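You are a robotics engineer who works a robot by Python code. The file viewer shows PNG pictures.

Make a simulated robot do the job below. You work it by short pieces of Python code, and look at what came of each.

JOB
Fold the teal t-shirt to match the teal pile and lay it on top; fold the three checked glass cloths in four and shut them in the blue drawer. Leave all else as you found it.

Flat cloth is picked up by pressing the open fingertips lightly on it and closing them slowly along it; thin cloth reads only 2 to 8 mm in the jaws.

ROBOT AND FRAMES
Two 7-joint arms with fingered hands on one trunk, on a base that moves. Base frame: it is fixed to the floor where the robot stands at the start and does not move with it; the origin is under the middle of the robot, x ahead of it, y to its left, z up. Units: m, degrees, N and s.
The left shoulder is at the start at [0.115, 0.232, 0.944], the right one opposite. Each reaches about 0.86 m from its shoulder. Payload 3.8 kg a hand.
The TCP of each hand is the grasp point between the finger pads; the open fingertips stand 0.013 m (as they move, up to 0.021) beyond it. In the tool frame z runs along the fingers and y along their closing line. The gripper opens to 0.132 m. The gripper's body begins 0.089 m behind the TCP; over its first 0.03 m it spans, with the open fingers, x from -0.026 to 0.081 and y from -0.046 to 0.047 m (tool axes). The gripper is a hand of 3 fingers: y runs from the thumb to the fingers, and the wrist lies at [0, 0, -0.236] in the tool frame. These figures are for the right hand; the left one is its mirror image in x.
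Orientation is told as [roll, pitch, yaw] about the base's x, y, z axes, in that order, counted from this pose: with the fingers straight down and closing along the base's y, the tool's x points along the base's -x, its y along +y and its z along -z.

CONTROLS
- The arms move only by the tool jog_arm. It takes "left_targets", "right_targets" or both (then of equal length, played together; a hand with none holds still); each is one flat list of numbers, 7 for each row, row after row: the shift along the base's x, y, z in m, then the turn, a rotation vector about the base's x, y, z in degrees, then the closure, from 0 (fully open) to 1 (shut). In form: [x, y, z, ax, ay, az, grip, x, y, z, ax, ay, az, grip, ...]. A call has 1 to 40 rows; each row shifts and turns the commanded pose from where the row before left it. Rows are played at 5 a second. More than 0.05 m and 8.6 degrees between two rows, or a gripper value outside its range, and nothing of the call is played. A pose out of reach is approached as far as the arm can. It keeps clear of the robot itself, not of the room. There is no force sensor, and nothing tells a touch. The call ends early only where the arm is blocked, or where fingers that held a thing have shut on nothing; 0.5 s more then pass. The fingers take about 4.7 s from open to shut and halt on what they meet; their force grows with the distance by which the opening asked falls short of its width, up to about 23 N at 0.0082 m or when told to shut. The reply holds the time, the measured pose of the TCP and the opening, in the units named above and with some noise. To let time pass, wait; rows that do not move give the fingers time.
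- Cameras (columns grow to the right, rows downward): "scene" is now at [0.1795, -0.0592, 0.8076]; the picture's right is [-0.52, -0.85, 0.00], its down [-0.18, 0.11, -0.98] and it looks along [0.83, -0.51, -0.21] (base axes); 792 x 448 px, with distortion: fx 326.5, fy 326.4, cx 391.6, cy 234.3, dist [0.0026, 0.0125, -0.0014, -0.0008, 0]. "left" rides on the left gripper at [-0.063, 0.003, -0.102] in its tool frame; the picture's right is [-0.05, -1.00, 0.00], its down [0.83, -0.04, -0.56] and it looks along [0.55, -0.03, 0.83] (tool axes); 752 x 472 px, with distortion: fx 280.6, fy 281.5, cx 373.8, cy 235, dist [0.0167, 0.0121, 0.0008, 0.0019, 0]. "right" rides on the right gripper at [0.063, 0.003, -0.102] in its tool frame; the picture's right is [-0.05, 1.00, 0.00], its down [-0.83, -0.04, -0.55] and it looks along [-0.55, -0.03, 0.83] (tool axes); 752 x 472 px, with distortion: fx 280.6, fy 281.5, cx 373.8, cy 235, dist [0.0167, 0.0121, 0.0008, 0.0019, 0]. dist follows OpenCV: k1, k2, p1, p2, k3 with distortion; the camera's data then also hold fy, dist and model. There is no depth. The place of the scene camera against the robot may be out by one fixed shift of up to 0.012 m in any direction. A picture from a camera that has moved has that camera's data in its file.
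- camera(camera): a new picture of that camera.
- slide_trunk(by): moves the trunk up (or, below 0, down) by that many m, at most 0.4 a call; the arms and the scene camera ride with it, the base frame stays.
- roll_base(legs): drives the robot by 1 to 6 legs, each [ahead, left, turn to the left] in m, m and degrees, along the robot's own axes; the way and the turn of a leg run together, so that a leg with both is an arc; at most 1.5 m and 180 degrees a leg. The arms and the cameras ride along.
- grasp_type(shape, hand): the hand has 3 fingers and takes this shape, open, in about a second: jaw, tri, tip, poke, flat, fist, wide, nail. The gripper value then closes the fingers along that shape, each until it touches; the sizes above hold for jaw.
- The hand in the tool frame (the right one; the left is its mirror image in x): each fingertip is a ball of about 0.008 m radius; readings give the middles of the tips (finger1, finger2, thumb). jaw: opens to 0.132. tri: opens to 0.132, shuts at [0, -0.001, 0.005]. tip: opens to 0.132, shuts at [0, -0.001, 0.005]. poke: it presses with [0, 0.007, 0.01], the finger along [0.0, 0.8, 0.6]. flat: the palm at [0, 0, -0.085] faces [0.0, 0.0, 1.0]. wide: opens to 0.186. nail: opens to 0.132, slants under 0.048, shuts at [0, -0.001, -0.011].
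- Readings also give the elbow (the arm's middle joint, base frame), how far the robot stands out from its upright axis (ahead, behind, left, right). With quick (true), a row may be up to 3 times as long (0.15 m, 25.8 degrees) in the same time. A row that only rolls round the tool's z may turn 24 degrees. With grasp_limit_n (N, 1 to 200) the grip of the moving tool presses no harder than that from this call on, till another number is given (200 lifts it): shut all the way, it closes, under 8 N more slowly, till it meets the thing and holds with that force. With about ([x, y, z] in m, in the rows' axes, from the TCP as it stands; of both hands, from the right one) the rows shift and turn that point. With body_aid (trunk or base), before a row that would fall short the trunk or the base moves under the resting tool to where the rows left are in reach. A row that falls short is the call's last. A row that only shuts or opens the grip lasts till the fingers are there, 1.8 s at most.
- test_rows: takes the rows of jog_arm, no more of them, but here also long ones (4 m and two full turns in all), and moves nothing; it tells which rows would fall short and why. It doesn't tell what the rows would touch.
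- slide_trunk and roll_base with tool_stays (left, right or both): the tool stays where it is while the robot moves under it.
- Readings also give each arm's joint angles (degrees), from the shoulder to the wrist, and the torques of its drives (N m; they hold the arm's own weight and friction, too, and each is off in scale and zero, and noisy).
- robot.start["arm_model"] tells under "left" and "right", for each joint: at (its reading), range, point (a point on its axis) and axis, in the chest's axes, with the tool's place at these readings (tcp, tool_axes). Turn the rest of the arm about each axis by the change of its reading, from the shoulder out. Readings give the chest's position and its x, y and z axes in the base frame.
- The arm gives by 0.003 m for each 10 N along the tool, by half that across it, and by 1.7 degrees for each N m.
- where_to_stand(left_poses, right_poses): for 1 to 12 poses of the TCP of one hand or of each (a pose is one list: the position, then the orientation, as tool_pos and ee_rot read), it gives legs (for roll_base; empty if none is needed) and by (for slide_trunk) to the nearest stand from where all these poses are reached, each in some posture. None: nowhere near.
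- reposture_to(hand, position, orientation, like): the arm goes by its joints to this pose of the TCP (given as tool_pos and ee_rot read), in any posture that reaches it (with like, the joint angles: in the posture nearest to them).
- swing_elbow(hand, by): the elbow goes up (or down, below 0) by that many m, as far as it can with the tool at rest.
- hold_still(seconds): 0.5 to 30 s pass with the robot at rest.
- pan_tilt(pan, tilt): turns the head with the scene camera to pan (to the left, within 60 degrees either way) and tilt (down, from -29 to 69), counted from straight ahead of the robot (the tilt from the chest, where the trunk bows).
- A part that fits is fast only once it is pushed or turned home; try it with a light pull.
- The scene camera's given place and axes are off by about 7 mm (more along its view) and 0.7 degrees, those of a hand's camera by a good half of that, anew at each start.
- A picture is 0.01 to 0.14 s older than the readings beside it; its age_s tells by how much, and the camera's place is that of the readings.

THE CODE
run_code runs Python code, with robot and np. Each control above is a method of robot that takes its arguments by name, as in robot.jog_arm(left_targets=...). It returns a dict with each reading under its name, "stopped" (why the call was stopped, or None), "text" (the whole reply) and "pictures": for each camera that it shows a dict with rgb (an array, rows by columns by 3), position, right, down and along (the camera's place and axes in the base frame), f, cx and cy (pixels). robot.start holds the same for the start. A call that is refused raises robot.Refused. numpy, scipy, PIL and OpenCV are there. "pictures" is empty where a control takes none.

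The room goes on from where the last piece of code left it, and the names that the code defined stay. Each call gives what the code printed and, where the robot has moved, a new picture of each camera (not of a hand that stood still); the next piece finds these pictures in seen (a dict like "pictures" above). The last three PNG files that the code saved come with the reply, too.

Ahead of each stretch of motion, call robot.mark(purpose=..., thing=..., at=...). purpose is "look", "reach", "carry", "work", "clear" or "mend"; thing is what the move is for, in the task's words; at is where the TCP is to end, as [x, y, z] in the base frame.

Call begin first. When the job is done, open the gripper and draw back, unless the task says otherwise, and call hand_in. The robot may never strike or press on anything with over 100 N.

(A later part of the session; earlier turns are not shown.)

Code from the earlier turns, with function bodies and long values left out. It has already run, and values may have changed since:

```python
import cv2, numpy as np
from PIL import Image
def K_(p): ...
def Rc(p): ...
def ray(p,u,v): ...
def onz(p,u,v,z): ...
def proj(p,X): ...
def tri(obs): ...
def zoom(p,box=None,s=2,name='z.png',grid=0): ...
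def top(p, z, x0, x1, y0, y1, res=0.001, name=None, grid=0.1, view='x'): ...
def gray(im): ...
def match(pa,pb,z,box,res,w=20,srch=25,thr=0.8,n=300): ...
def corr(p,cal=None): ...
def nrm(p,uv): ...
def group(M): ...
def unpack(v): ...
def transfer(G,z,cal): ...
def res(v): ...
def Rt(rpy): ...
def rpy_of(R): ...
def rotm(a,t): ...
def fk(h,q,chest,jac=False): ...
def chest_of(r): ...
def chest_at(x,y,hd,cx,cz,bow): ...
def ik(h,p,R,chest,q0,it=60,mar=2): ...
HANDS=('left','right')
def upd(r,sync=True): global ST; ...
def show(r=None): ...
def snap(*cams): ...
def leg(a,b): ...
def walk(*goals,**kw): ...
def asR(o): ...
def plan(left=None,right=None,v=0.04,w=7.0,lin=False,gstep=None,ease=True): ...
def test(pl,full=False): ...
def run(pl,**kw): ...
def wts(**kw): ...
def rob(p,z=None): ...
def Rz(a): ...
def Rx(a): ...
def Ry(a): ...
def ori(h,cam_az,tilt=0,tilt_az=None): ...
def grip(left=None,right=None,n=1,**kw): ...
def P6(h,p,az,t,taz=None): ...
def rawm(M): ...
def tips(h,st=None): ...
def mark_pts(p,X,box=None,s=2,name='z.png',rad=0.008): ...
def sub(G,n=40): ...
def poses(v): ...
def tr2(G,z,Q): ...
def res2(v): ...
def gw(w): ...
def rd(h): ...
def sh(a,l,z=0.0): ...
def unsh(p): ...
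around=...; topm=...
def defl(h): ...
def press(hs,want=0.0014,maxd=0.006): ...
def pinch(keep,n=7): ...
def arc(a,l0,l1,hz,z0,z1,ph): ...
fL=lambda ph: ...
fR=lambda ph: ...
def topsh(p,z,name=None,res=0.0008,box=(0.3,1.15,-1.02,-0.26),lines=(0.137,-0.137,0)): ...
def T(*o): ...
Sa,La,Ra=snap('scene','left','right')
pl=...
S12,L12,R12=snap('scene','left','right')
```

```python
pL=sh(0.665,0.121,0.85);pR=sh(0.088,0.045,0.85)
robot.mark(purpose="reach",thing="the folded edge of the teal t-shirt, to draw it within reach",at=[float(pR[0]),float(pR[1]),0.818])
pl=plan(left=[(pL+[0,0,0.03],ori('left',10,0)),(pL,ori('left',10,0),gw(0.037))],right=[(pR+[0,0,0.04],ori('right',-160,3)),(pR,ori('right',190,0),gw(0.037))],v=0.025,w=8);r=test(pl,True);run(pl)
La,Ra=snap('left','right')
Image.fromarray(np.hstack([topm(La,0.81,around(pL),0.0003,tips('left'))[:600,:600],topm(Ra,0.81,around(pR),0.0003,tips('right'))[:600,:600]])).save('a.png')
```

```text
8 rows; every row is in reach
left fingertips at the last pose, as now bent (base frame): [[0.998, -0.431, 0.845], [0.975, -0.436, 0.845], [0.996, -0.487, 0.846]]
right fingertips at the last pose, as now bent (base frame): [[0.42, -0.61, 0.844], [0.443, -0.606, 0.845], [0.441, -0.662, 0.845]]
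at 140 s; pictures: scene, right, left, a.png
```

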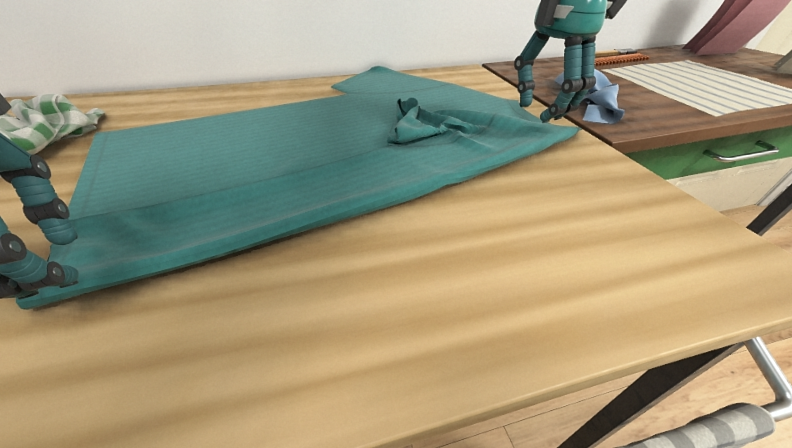

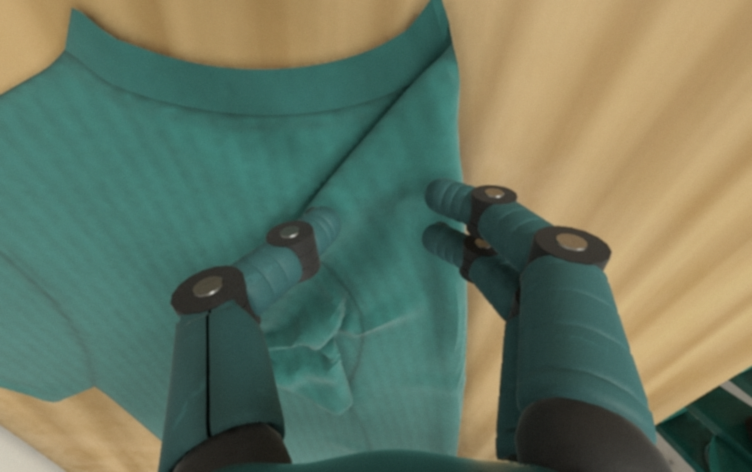

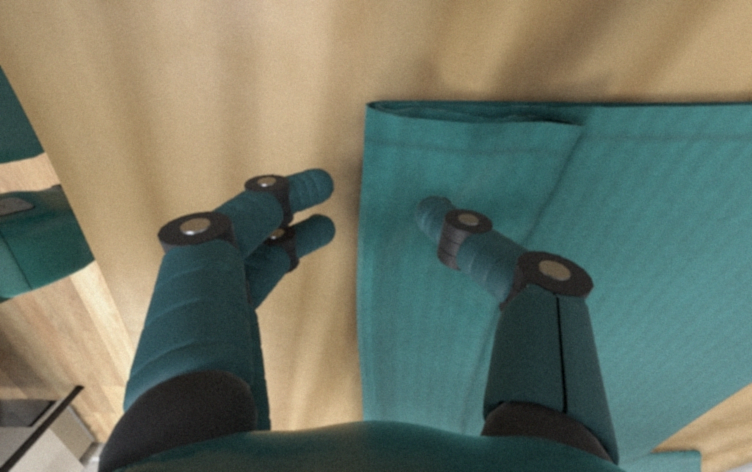

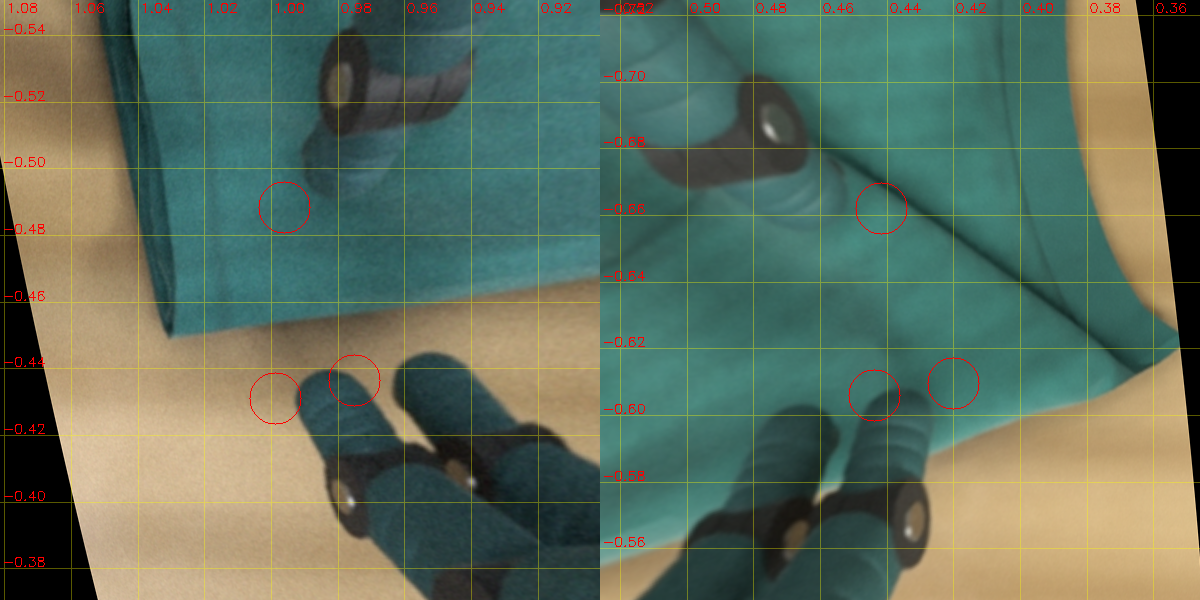

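```python
pL=pL+[0.006,-0.008,0];pL[2]=0.8145;pR=pR+[0.008,0.004,0];pR[2]=0.8165
run(plan(left=[(pL,)],right=[(pR,)],v=0.012))
press(HANDS,want=0.0011)
pinch(dict(left=None,right='fingers'),n=8)
```

```text
defl {'left': (np.float64(0.8145), np.float64(0.0008)), 'right': (np.float64(0.8165), np.float64(0.0005))}
defl {'left': (np.float64(0.8145), np.float64(0.0007)), 'right': (np.float64(0.814), np.float64(0.0028))}
left cmd [ 0.9973 -0.4685  0.8145] meas [0.997, -0.4675, 0.815] [0.0, -0.1, 10.0] w 0.0125 tq [9.7, 6.46, 6.65, 0.44, -0.07, 0.03, -0.03] tips [[-0.012, 0.01, 0.0024], [0.0122, 0.0099, 0.0034], [-0.0004, -0.0064, -0.0004]]
right cmd [ 0.4411 -0.6144  0.814 ] meas [0.4421, -0.6154, 0.8158] [-0.1, -0.2, 10.0] w 0.0121 tq [16.56, 6.51, 2.39, 1.57, -0.17, 0.65, 0.11] tips [[0.0123, 0.0102, 0.0028], [-0.0125, 0.0098, 0.0026], [0.0005, -0.0067, 0.0007]]
at 144 s; pictures: scene, right, left
```

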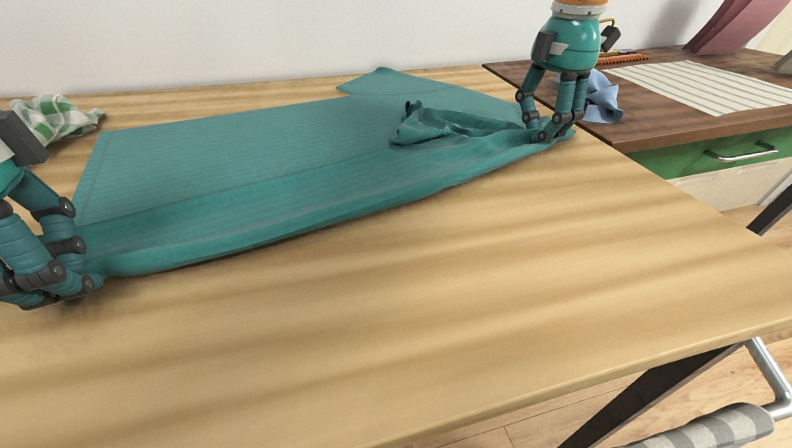

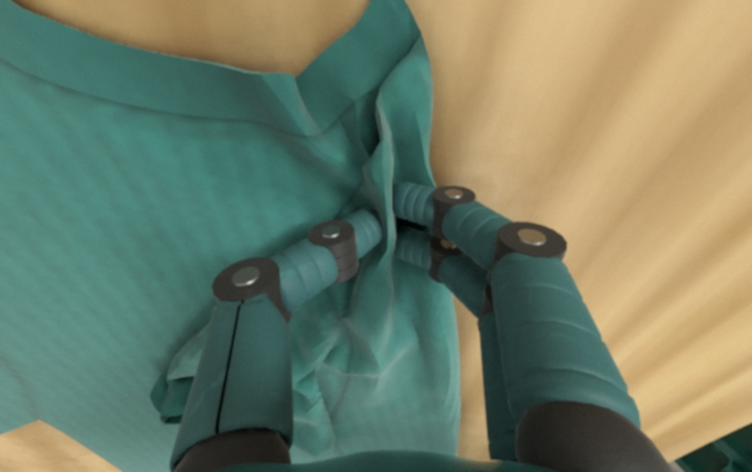

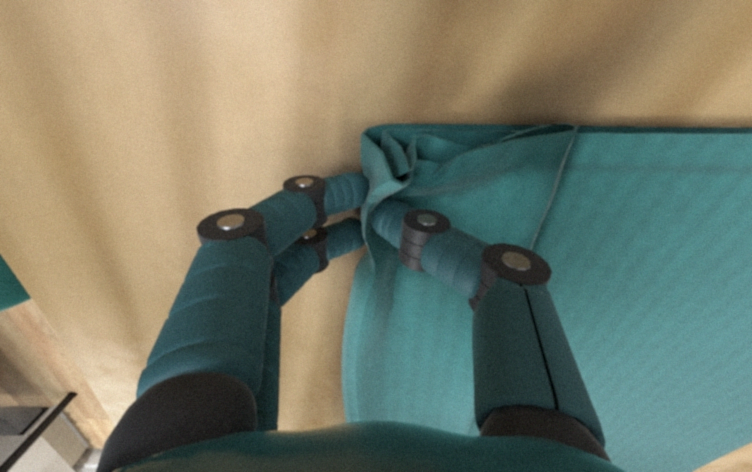

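```python
robot.mark(purpose="work",thing="the teal t-shirt, drawn closer and square to the table's edge",at=[0.458,-0.335,0.825])
pl=plan(left=[([1.002,-0.46,0.825],),([1.017,-0.42,0.825],ori('left',6,0))],right=[([0.44,-0.595,0.836],),([0.444,-0.485,0.832],ori('right',186,0))],v=0.015);r=test(pl,True);run(pl);rd('left');rd('right')
Sa,La,Ra=snap('scene','left','right');top(Sa,0.805,0.3,1.15,-1.02,-0.26,0.0008,'a.png',grid=0.05,view='y')
```

```text
11 rows; every row is in reach
left fingertips at the last pose, as now bent (base frame): [[1.028, -0.408, 0.822], [1.004, -0.41, 0.822], [1.018, -0.426, 0.825]]
right fingertips at the last pose, as now bent (base frame): [[0.431, -0.476, 0.828], [0.455, -0.474, 0.828], [0.445, -0.492, 0.831]]
left cmd [ 1.017 -0.42   0.825] meas [1.0173, -0.4198, 0.8252] [-0.3, 0.3, 6.0] w 0.0095 tq [9.05, 7.24, 6.73, 1.18, 0.0, 0.09, -0.05] tips [[-0.0116, 0.0091, 0.004], [0.0117, 0.0082, 0.0039], [-0.0001, -0.0078, 0.0016]]
right cmd [ 0.444 -0.485  0.832] meas [0.4447, -0.4854, 0.8317] [0.1, -0.2, 6.1] w 0.0096 tq [15.14, 8.18, 5.31, 1.69, -0.11, 0.24, 0.1] tips [[0.0122, 0.0096, 0.0042], [-0.0123, 0.0095, 0.0045], [-0.0003, -0.0072, 0.001]]
at 147 s; pictures: scene, right, left, a.png
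```

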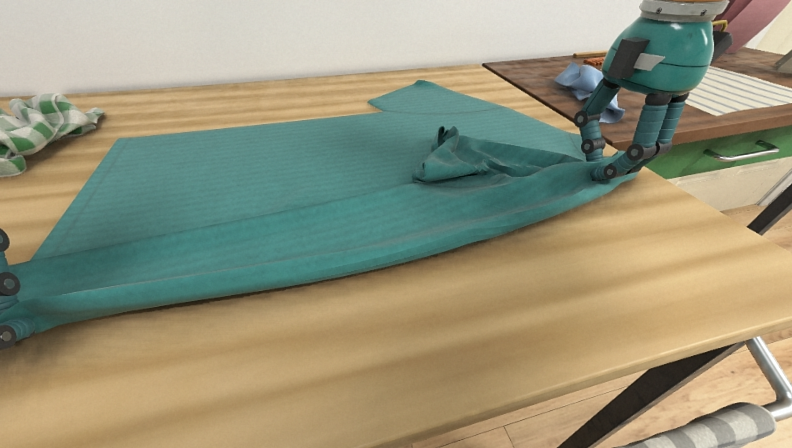

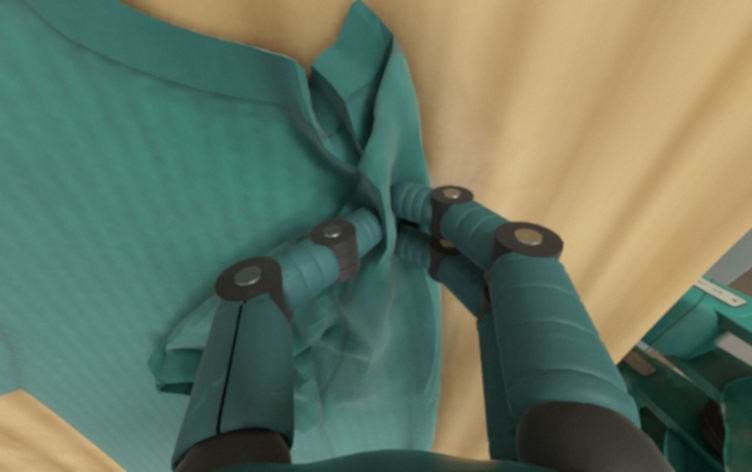

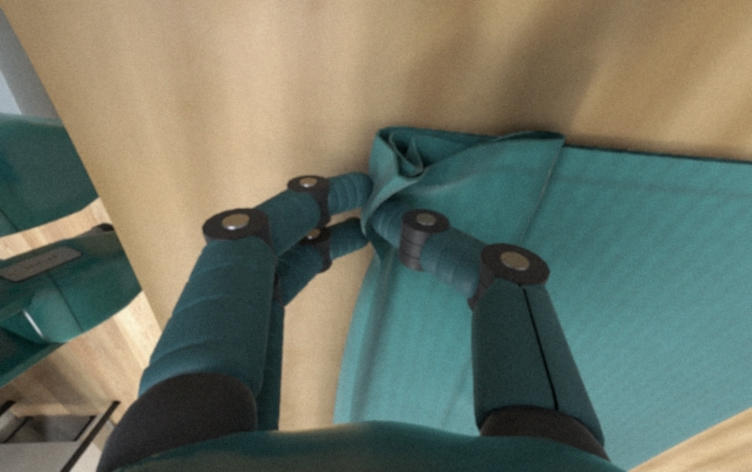

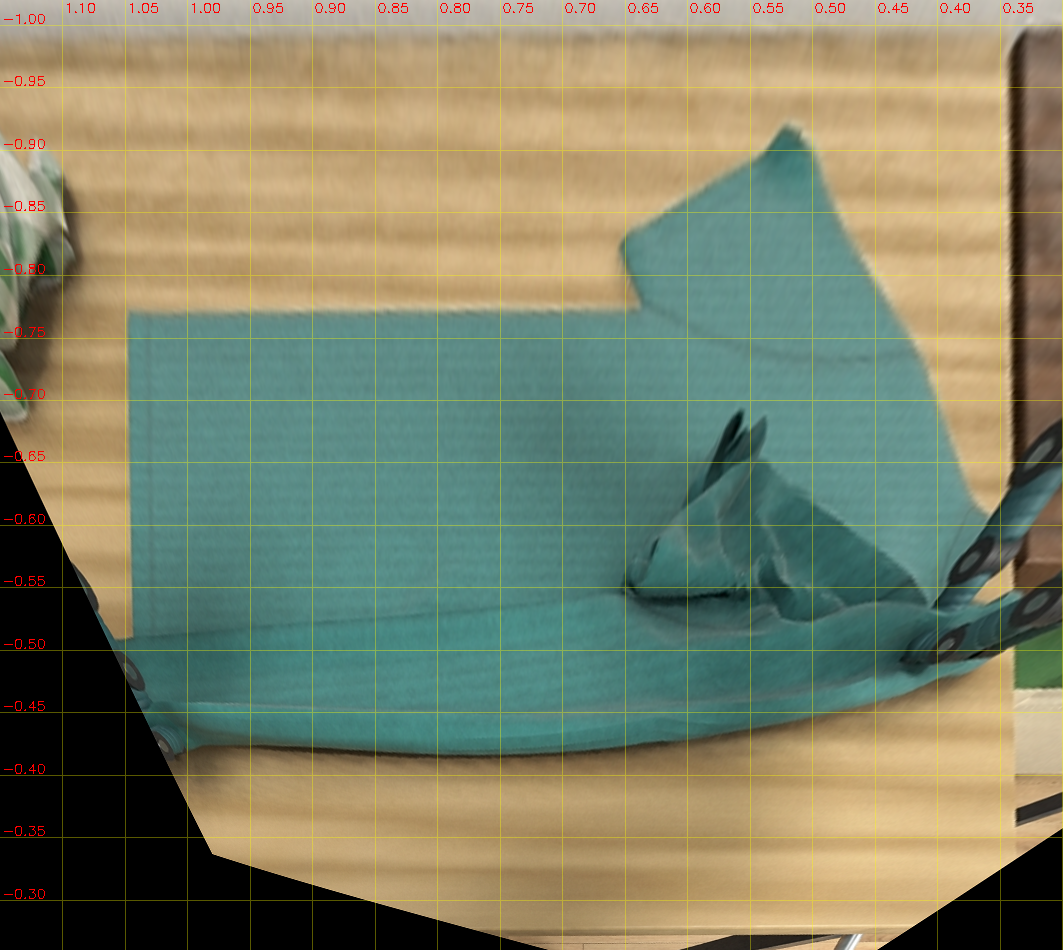

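```python
pl=plan(left=[([1.034,-0.352,0.819],ori('left',0,0))],right=[([0.461,-0.417,0.82],ori('right',180,0))],v=0.015);run(pl)
robot.mark(purpose="clear",thing="the teal t-shirt",at=[0.53,-0.5,0.94])
grip(left=gw(0.045),right=gw(0.05))
pl=plan(left=[([1.034,-0.355,0.87],),([0.93,-0.42,0.97],ori('left',-30,10),gw(0.04))],right=[([0.461,-0.42,0.87],),([0.50,-0.49,0.96],ori('right',-130,14),gw(0.045))],v=[0.025,0.04],w=8);run(pl);show()
S13,L13,R13=snap('scene','left','right');top(S13,0.804,0.3,1.15,-0.92,-0.26,0.0007,'a.png',grid=0.05,view='y');zoom(S13,(380,100,780,320),4,'b.png',20)
```

```text
left [0.9301, -0.4195, 0.9693] [0.2, -9.8, -29.8] w 0.0406 q [85.8, 50.7, -67.4, 115.3, -95.4, 99.7, 52.3] elb [1.186, -0.3331, 1.1929]
right [0.5004, -0.4901, 0.9594] [0.1, 13.5, 49.9] w 0.0452 q [63.1, 65.1, -45.2, 108.7, -109.6, 100.2, 1.1] elb [0.318, -0.249, 1.1429]
t 152.7 base [0.7992, -0.0188, -90.3] out [0.53, 0.28, 0.45, 0.55] chest [0.8001, -0.0015, 1.1816] bow 7.6 trunk [-0.479, 0.002]
at 153 s; pictures: scene, right, left, a.png, b.png
```

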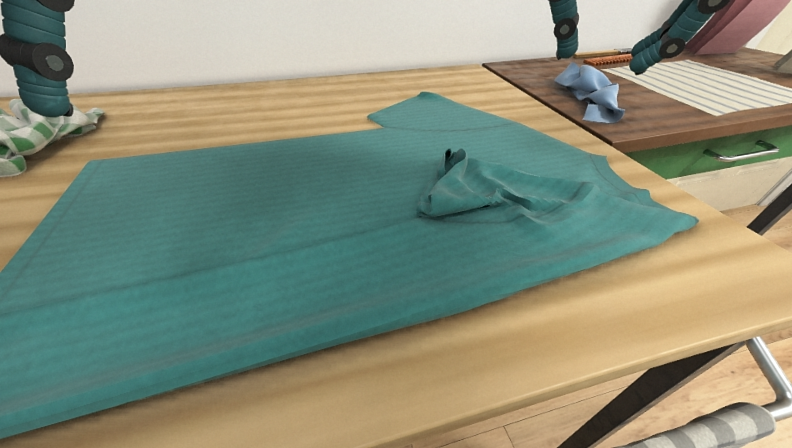

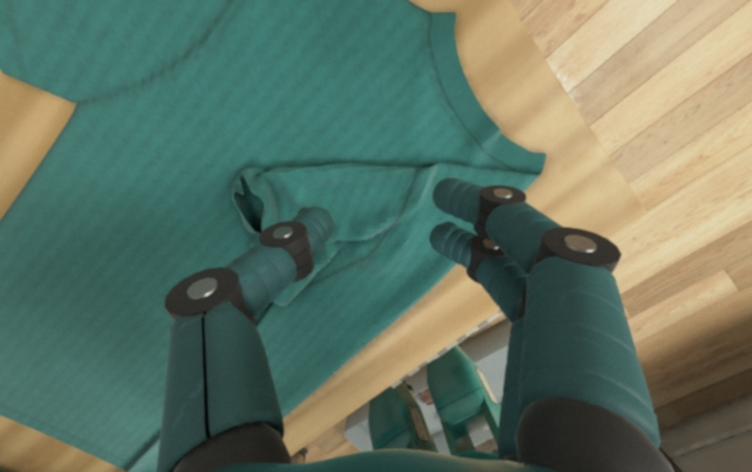

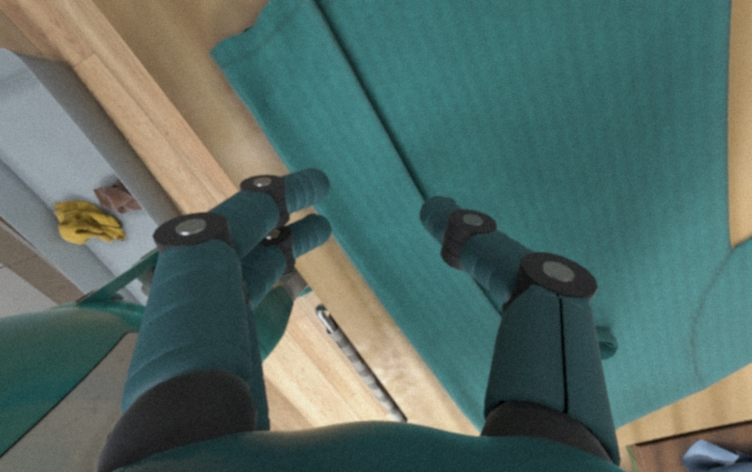

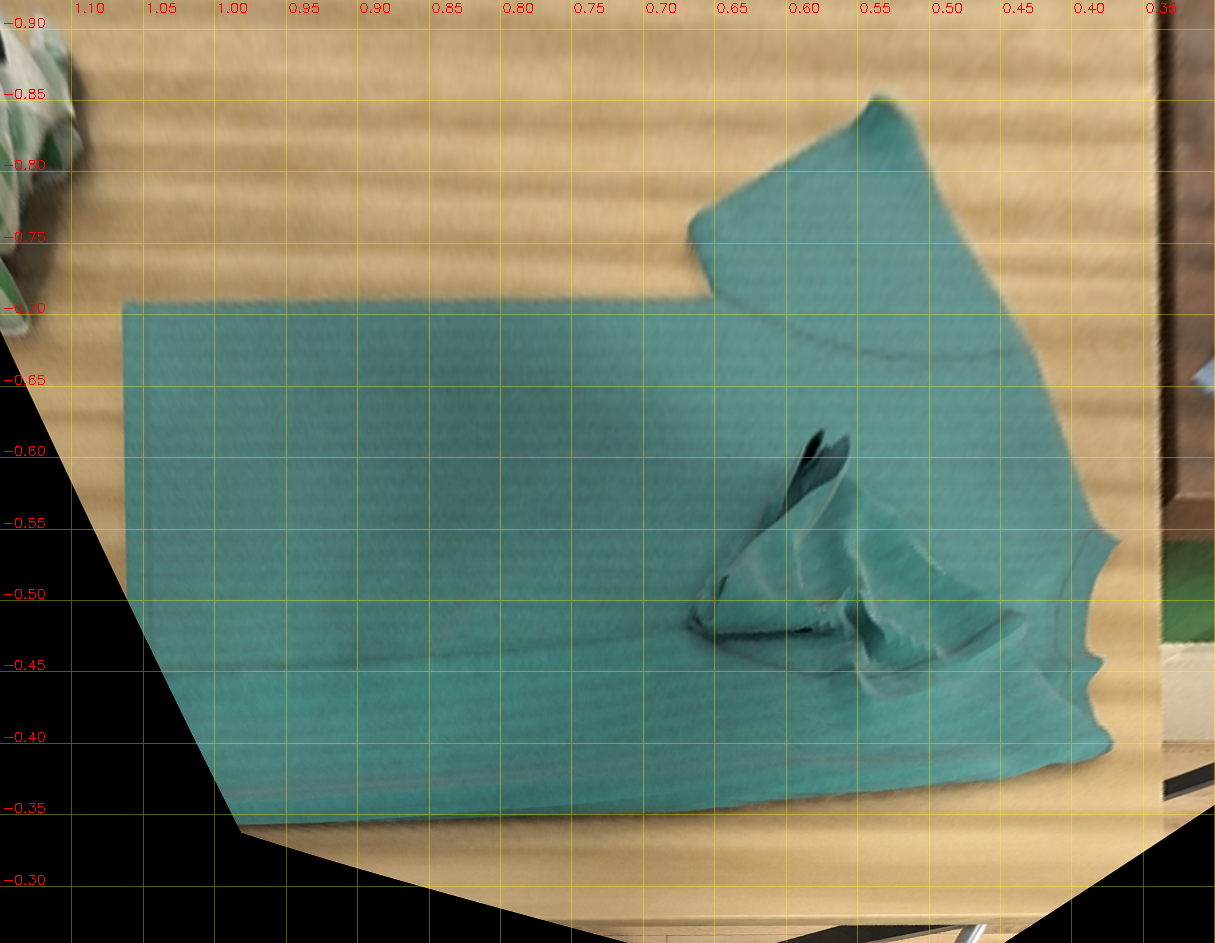

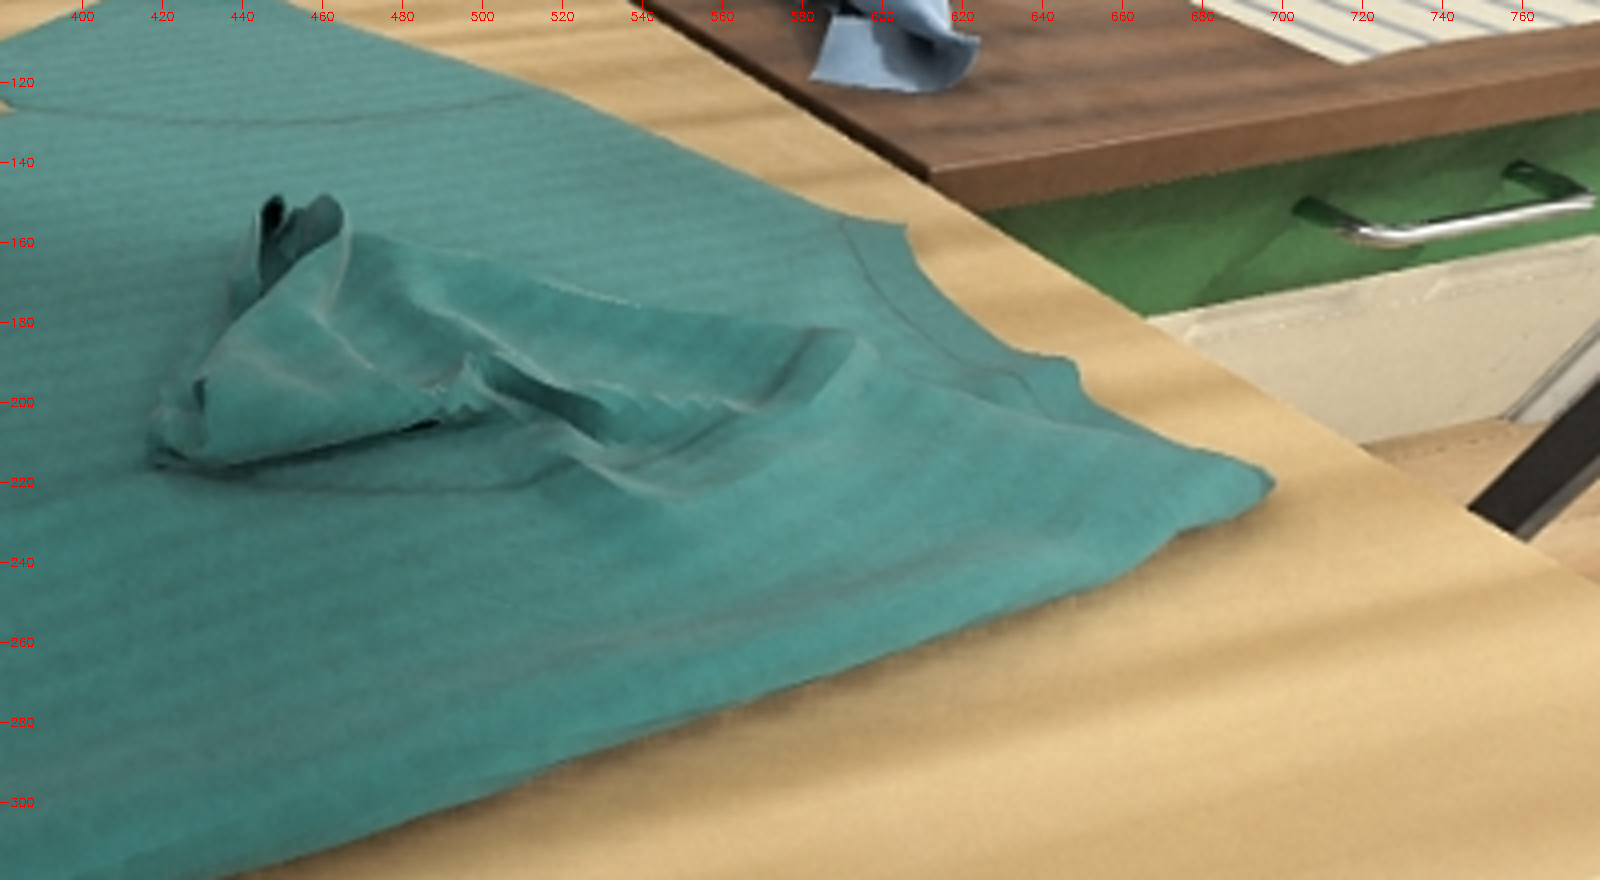

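```python
c0=np.array([0.366,-0.467]);ang=np.radians(0.3);U=np.array([np.cos(ang),np.sin(ang)]);N_=np.array([-U[1],U[0]])
T((S13,448,149),(R13,252,232));T((S13,462,149),(R13,243,172))
pR=np.array([0.585,-0.548,0.87])
robot.mark(purpose="mend",thing="the near fold of the teal t-shirt at the collar",at=[0.585,-0.548,0.823])
pl=plan(right=[(pR,ori('right',-95,8),gw(0.06))],v=0.03,w=8);run(pl)
Ra=snap('right');topm(Ra,0.825,around(pR,0.12),0.0003,tips('right'),'a.png')
```

```text
[ 0.6138 -0.5362  0.8492] sh [ 0.2475 -0.0705] [[1.8, 1.3], [-3.3, 0.6]]
[ 0.5811 -0.5738  0.8293] sh [ 0.2146 -0.1079] [[-2.1, -1.5], [4.1, -0.2]]
at 154 s; pictures: scene, right, a.png
```

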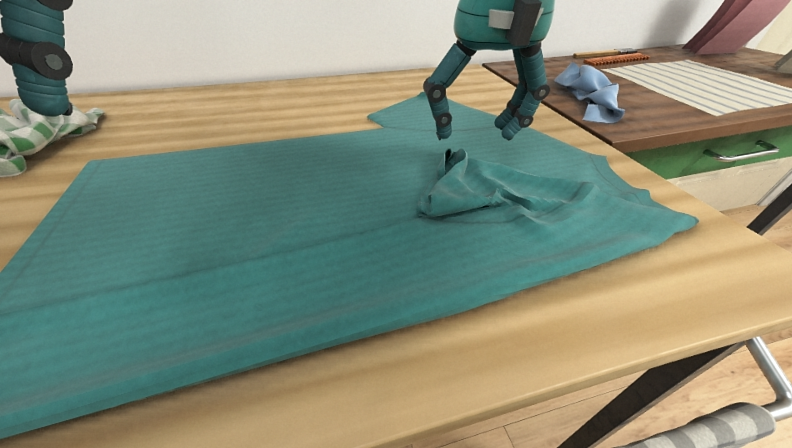

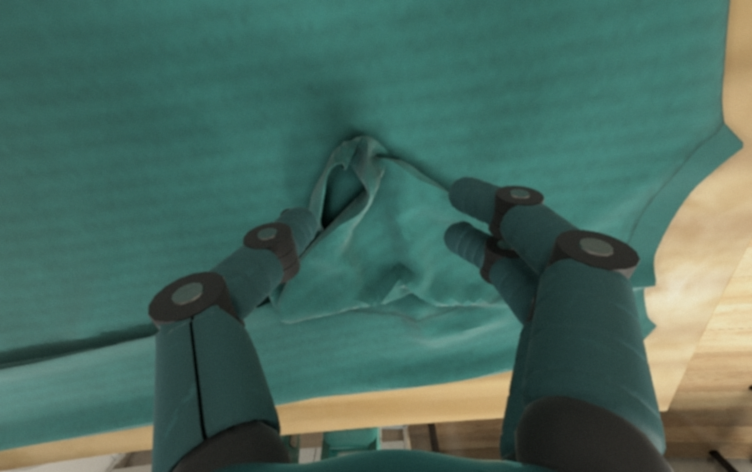

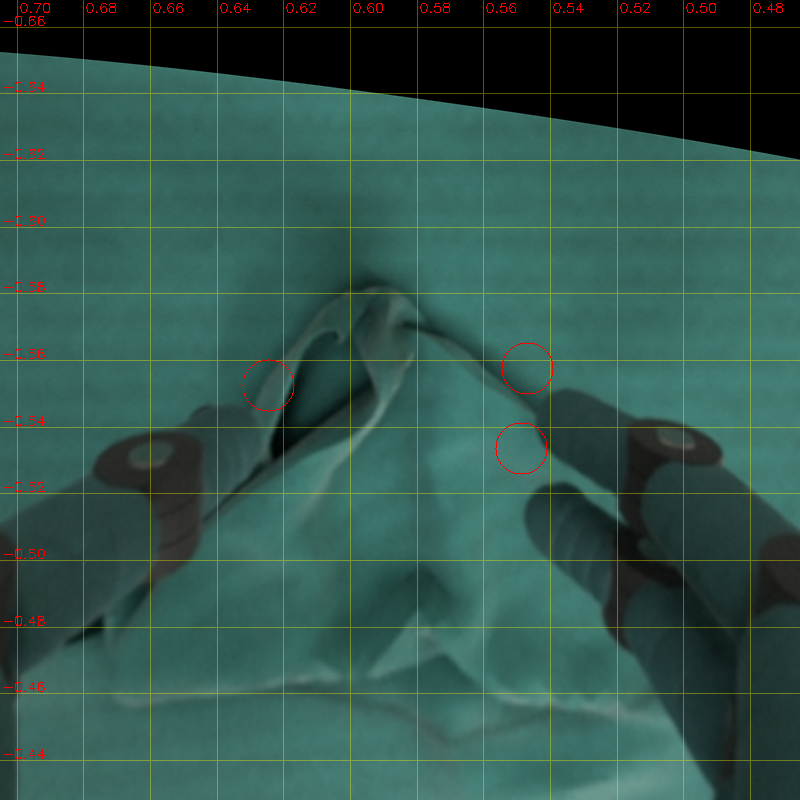

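```python
run(plan(right=[([0.597,-0.556,0.85],),([0.597,-0.556,0.822],)],v=0.015))
grip(right=1.0,n=4);rd('right')
pl=plan(right=[([0.59,-0.53,0.88],ori('right',-95,8)),([0.575,-0.45,0.945],ori('right',-100,8,-45)),([0.565,-0.37,0.972],ori('right',-105,14,10)),([0.56,-0.295,0.965],ori('right',-110,24,35))],v=0.022);r=test(pl,True)
if 'every row' in r['text']:
    run(pl);rd('right')
    upd(robot.pan_tilt(pan=-35,tilt=40))
    Sa,La,Ra=snap('scene','left','right')
```

```text
right cmd [ 0.597 -0.556  0.822] meas [0.5969, -0.5562, 0.8216] [0.1, 7.7, 85.2] w 0.0133 tq [18.84, 5.38, 5.17, 2.53, -0.26, -0.1, 0.12] tips [[0.0122, 0.009, 0.002], [-0.0122, 0.0088, 0.0015], [-0.0002, -0.0054, -0.0003]]
16 rows; every row is in reach
right fingertips at the last pose, as now bent (base frame): [[0.549, -0.302, 0.956], [0.556, -0.281, 0.964], [0.564, -0.297, 0.966]]
right cmd [ 0.56  -0.295  0.965] meas [0.5595, -0.2946, 0.9639] [-14.1, -19.7, 72.4] w 0.007 tq [10.71, 8.09, 4.86, 0.37, 0.13, -0.08, 0.09] tips [[0.0126, 0.0077, 0.0043], [-0.0116, 0.0079, 0.0047], [-0.0001, -0.0054, 0.0005]]
at 163 s; pictures: scene, right
```

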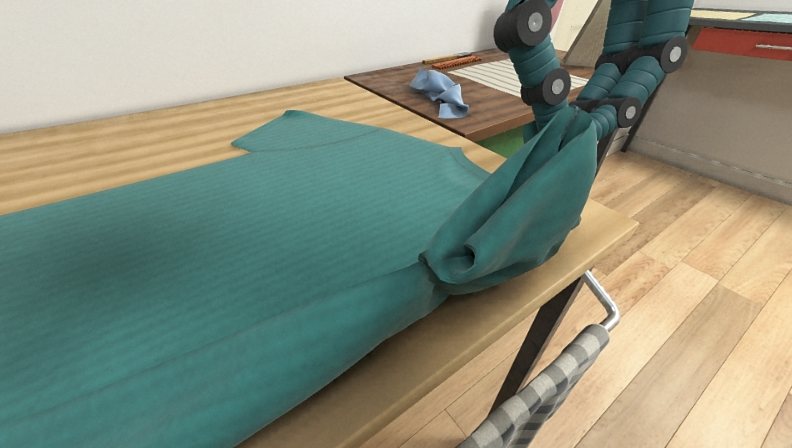

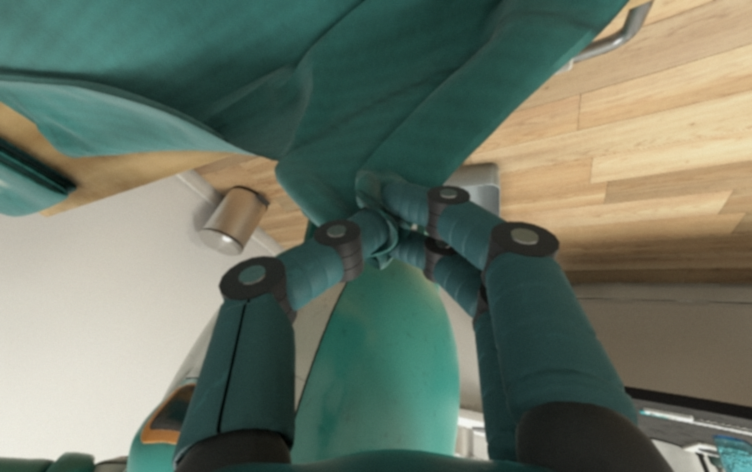

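```python
zoom(Sa,(380,80,640,340),5,'a.png',10);zoom(La,(380,220,680,472),4,'b.png',20);topsh(Sa,0.804,'c.png',0.0008,(0.3,1.0,-0.9,-0.26))
```

```text
at 163 s; pictures: a.png, b.png, c.png
```

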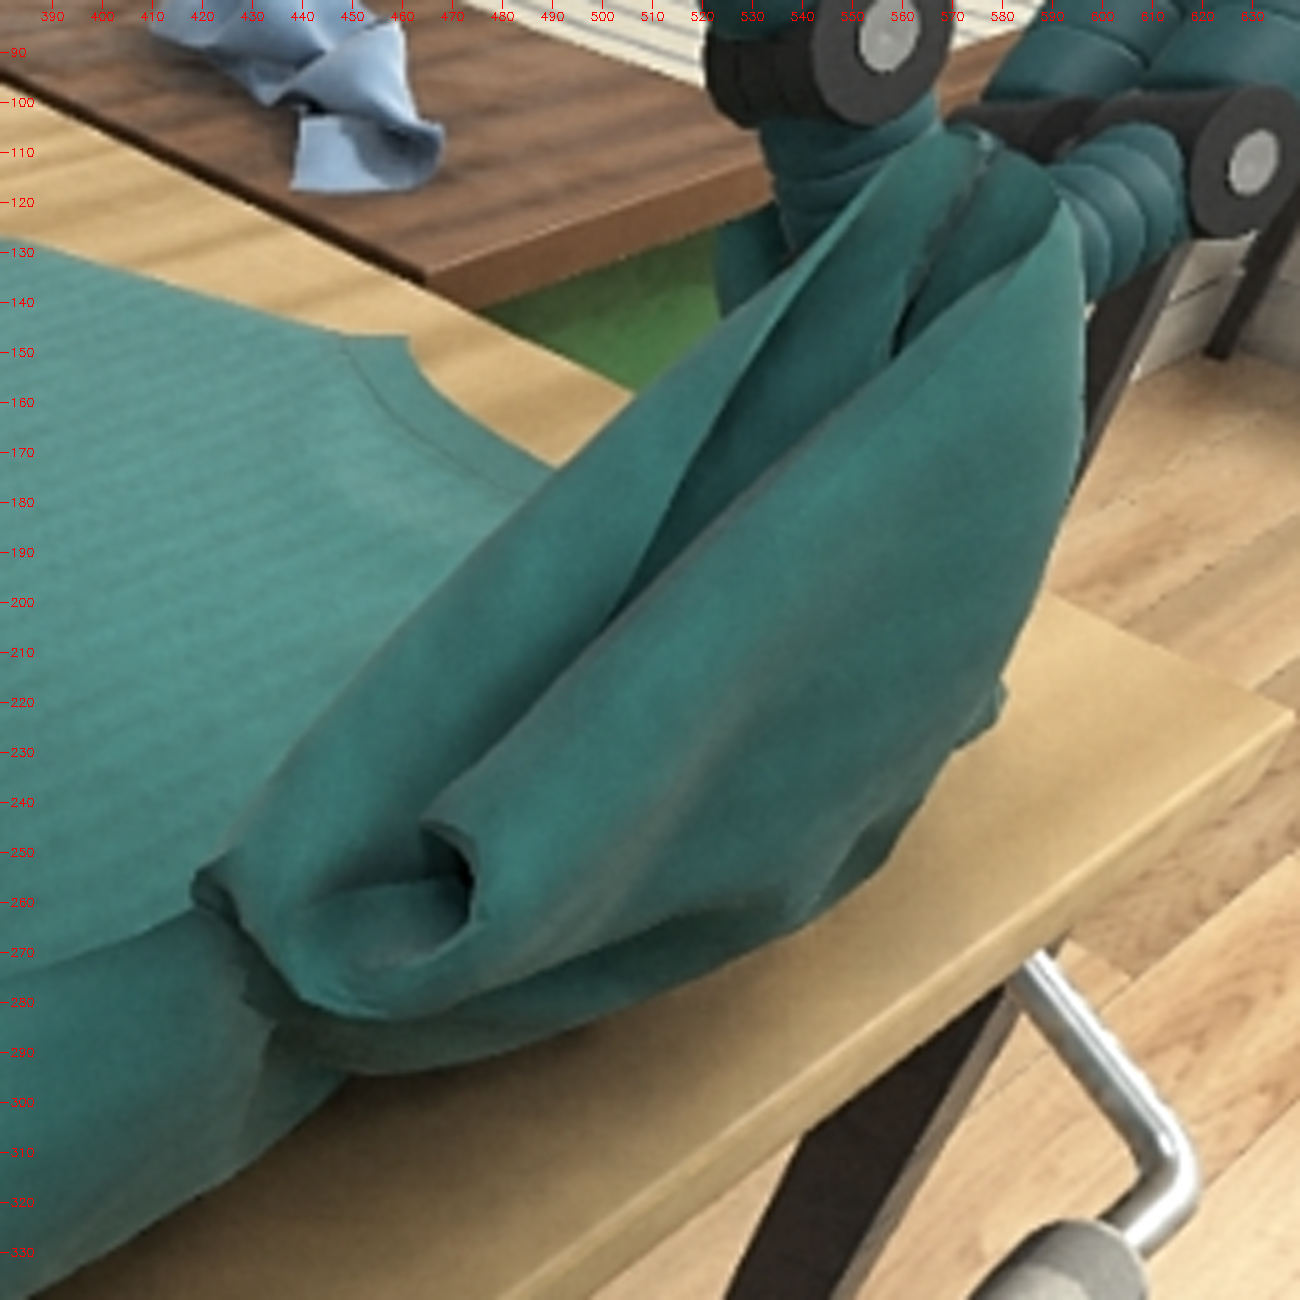

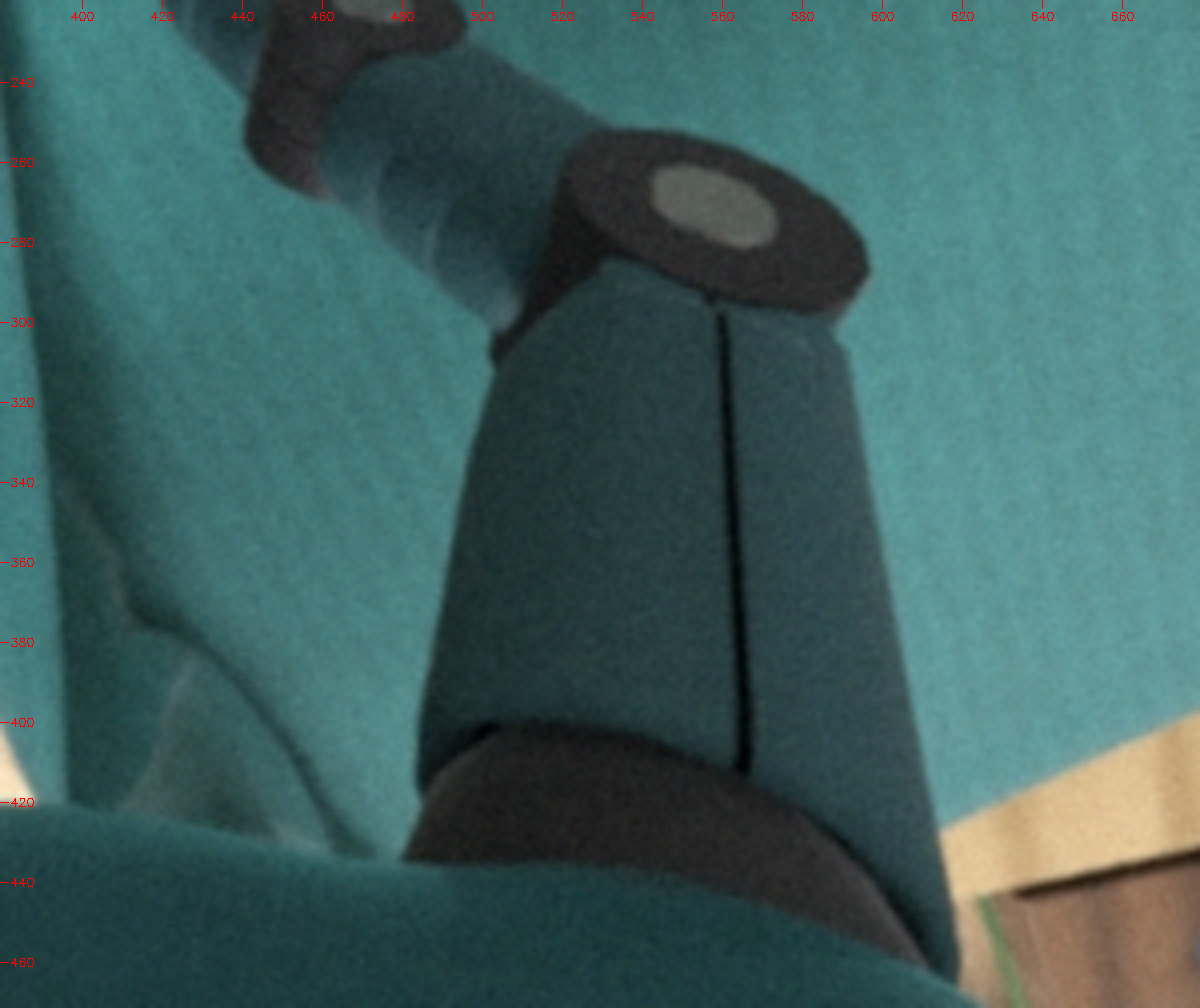

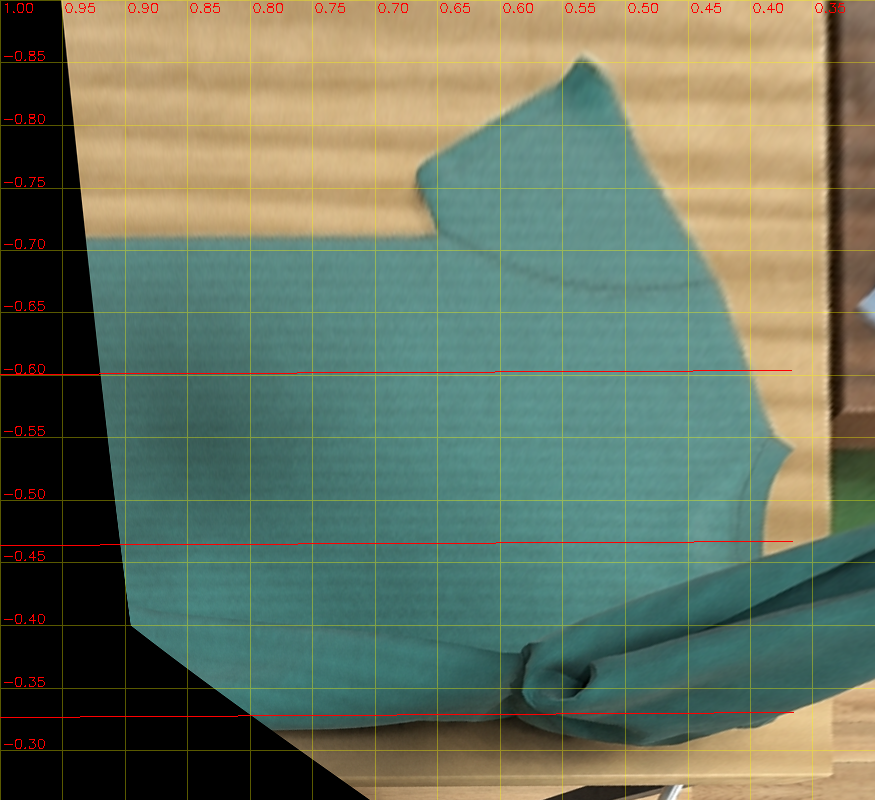

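```python
robot.mark(purpose="work",thing="the near side of the teal t-shirt, folded in",at=[float(x) for x in sh(0.195,-0.02,0.83)])
pl=plan(right=[([0.56,-0.35,0.962],ori('right',-105,16,20)),([0.56,-0.42,0.93],ori('right',-98,10,60)),([0.56,-0.468,0.862],ori('right',-92,15,88))],v=0.02);r=test(pl,True)
if 'every row' in r['text']:
    run(pl);rd('right')
    upd(robot.pan_tilt(pan=-20,tilt=45))
    Sa,La,Ra=snap('scene','left','right');topsh(Sa,0.806,'c.png',0.0008,(0.3,1.1,-0.9,-0.26))
```

```text
12 rows; every row is in reach
right fingertips at the last pose, as now bent (base frame): [[0.552, -0.478, 0.855], [0.553, -0.455, 0.861], [0.565, -0.468, 0.862]]
right cmd [ 0.56  -0.468  0.862] meas [0.5603, -0.4679, 0.862] [-0.2, -15.2, 88.3] w 0.0068 tq [17.63, 6.41, 4.97, 2.32, -0.07, 0.27, 0.12] tips [[0.0126, 0.0077, 0.0043], [-0.0116, 0.0079, 0.0047], [-0.0001, -0.0054, 0.0005]]
at 167 s; pictures: scene, right, c.png
```

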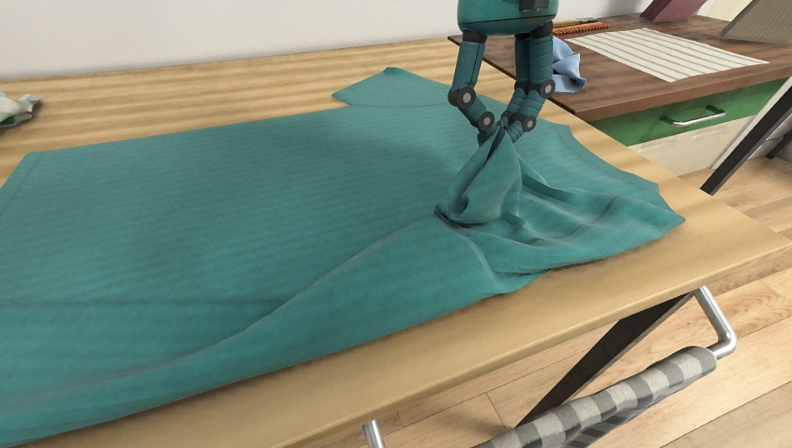

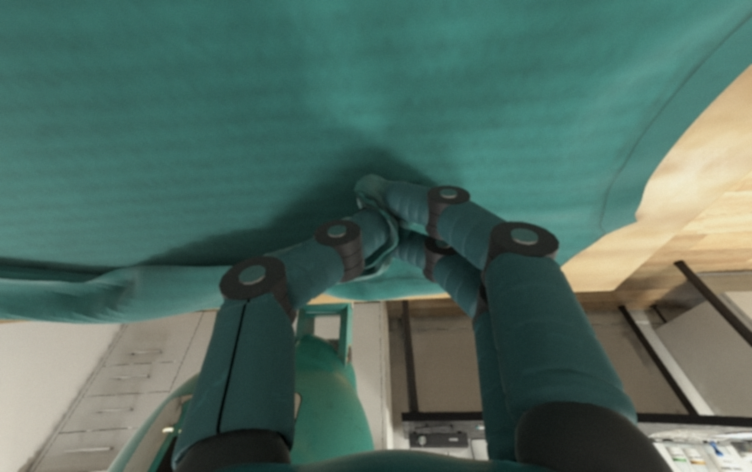

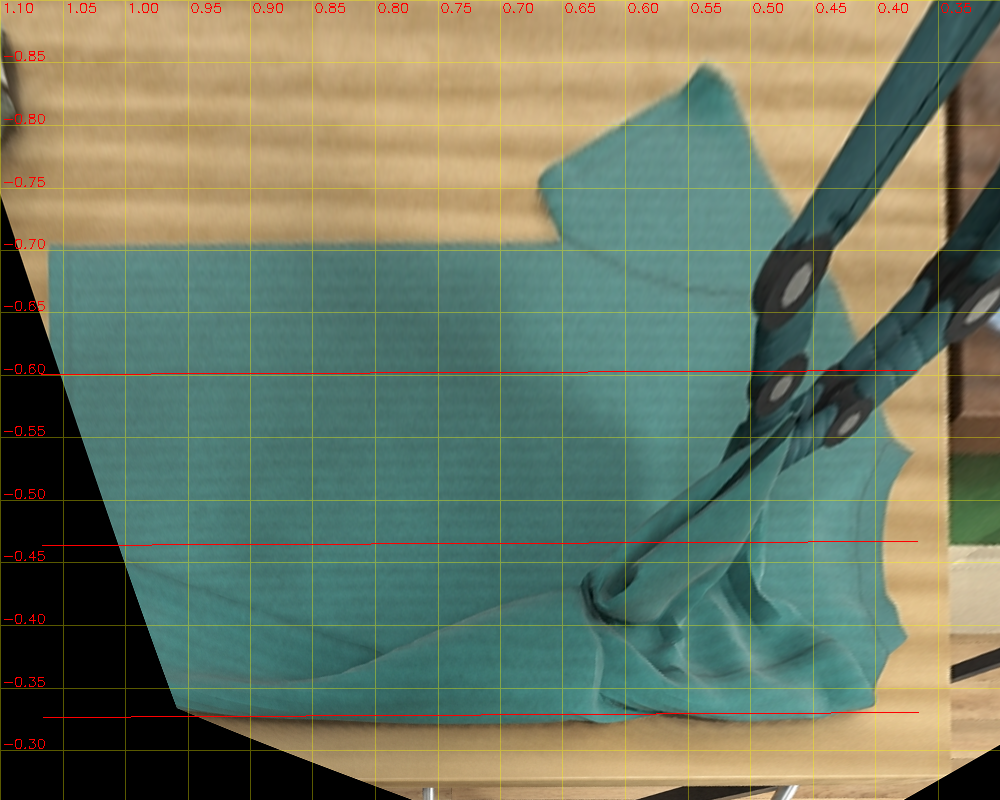

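```python
pl=plan(right=[([0.558,-0.50,0.856],ori('right',-92,20,88)),([0.556,-0.528,0.842],ori('right',-92,25,88))],v=0.012);r=test(pl,True)
if 'every row' in r['text']:
    run(pl);rd('right')
    Sa,La,Ra=snap('scene','left','right');topsh(Sa,0.806,'c.png',0.0008,(0.3,1.1,-0.9,-0.26));zoom(Sa,(0,100,720,448),2,'a.png')
```

```text
7 rows; every row is in reach
right fingertips at the last pose, as now bent (base frame): [[0.548, -0.537, 0.833], [0.548, -0.515, 0.844], [0.561, -0.528, 0.842]]
right cmd [ 0.556 -0.528  0.842] meas [0.5563, -0.5285, 0.8422] [-0.1, -24.7, 87.9] w 0.0068 tq [21.06, 6.26, 3.19, 2.44, -0.11, 0.34, 0.13] tips [[0.0126, 0.0077, 0.0043], [-0.0116, 0.0079, 0.0047], [-0.0001, -0.0054, 0.0005]]
at 169 s; pictures: scene, right, c.png, a.png
```

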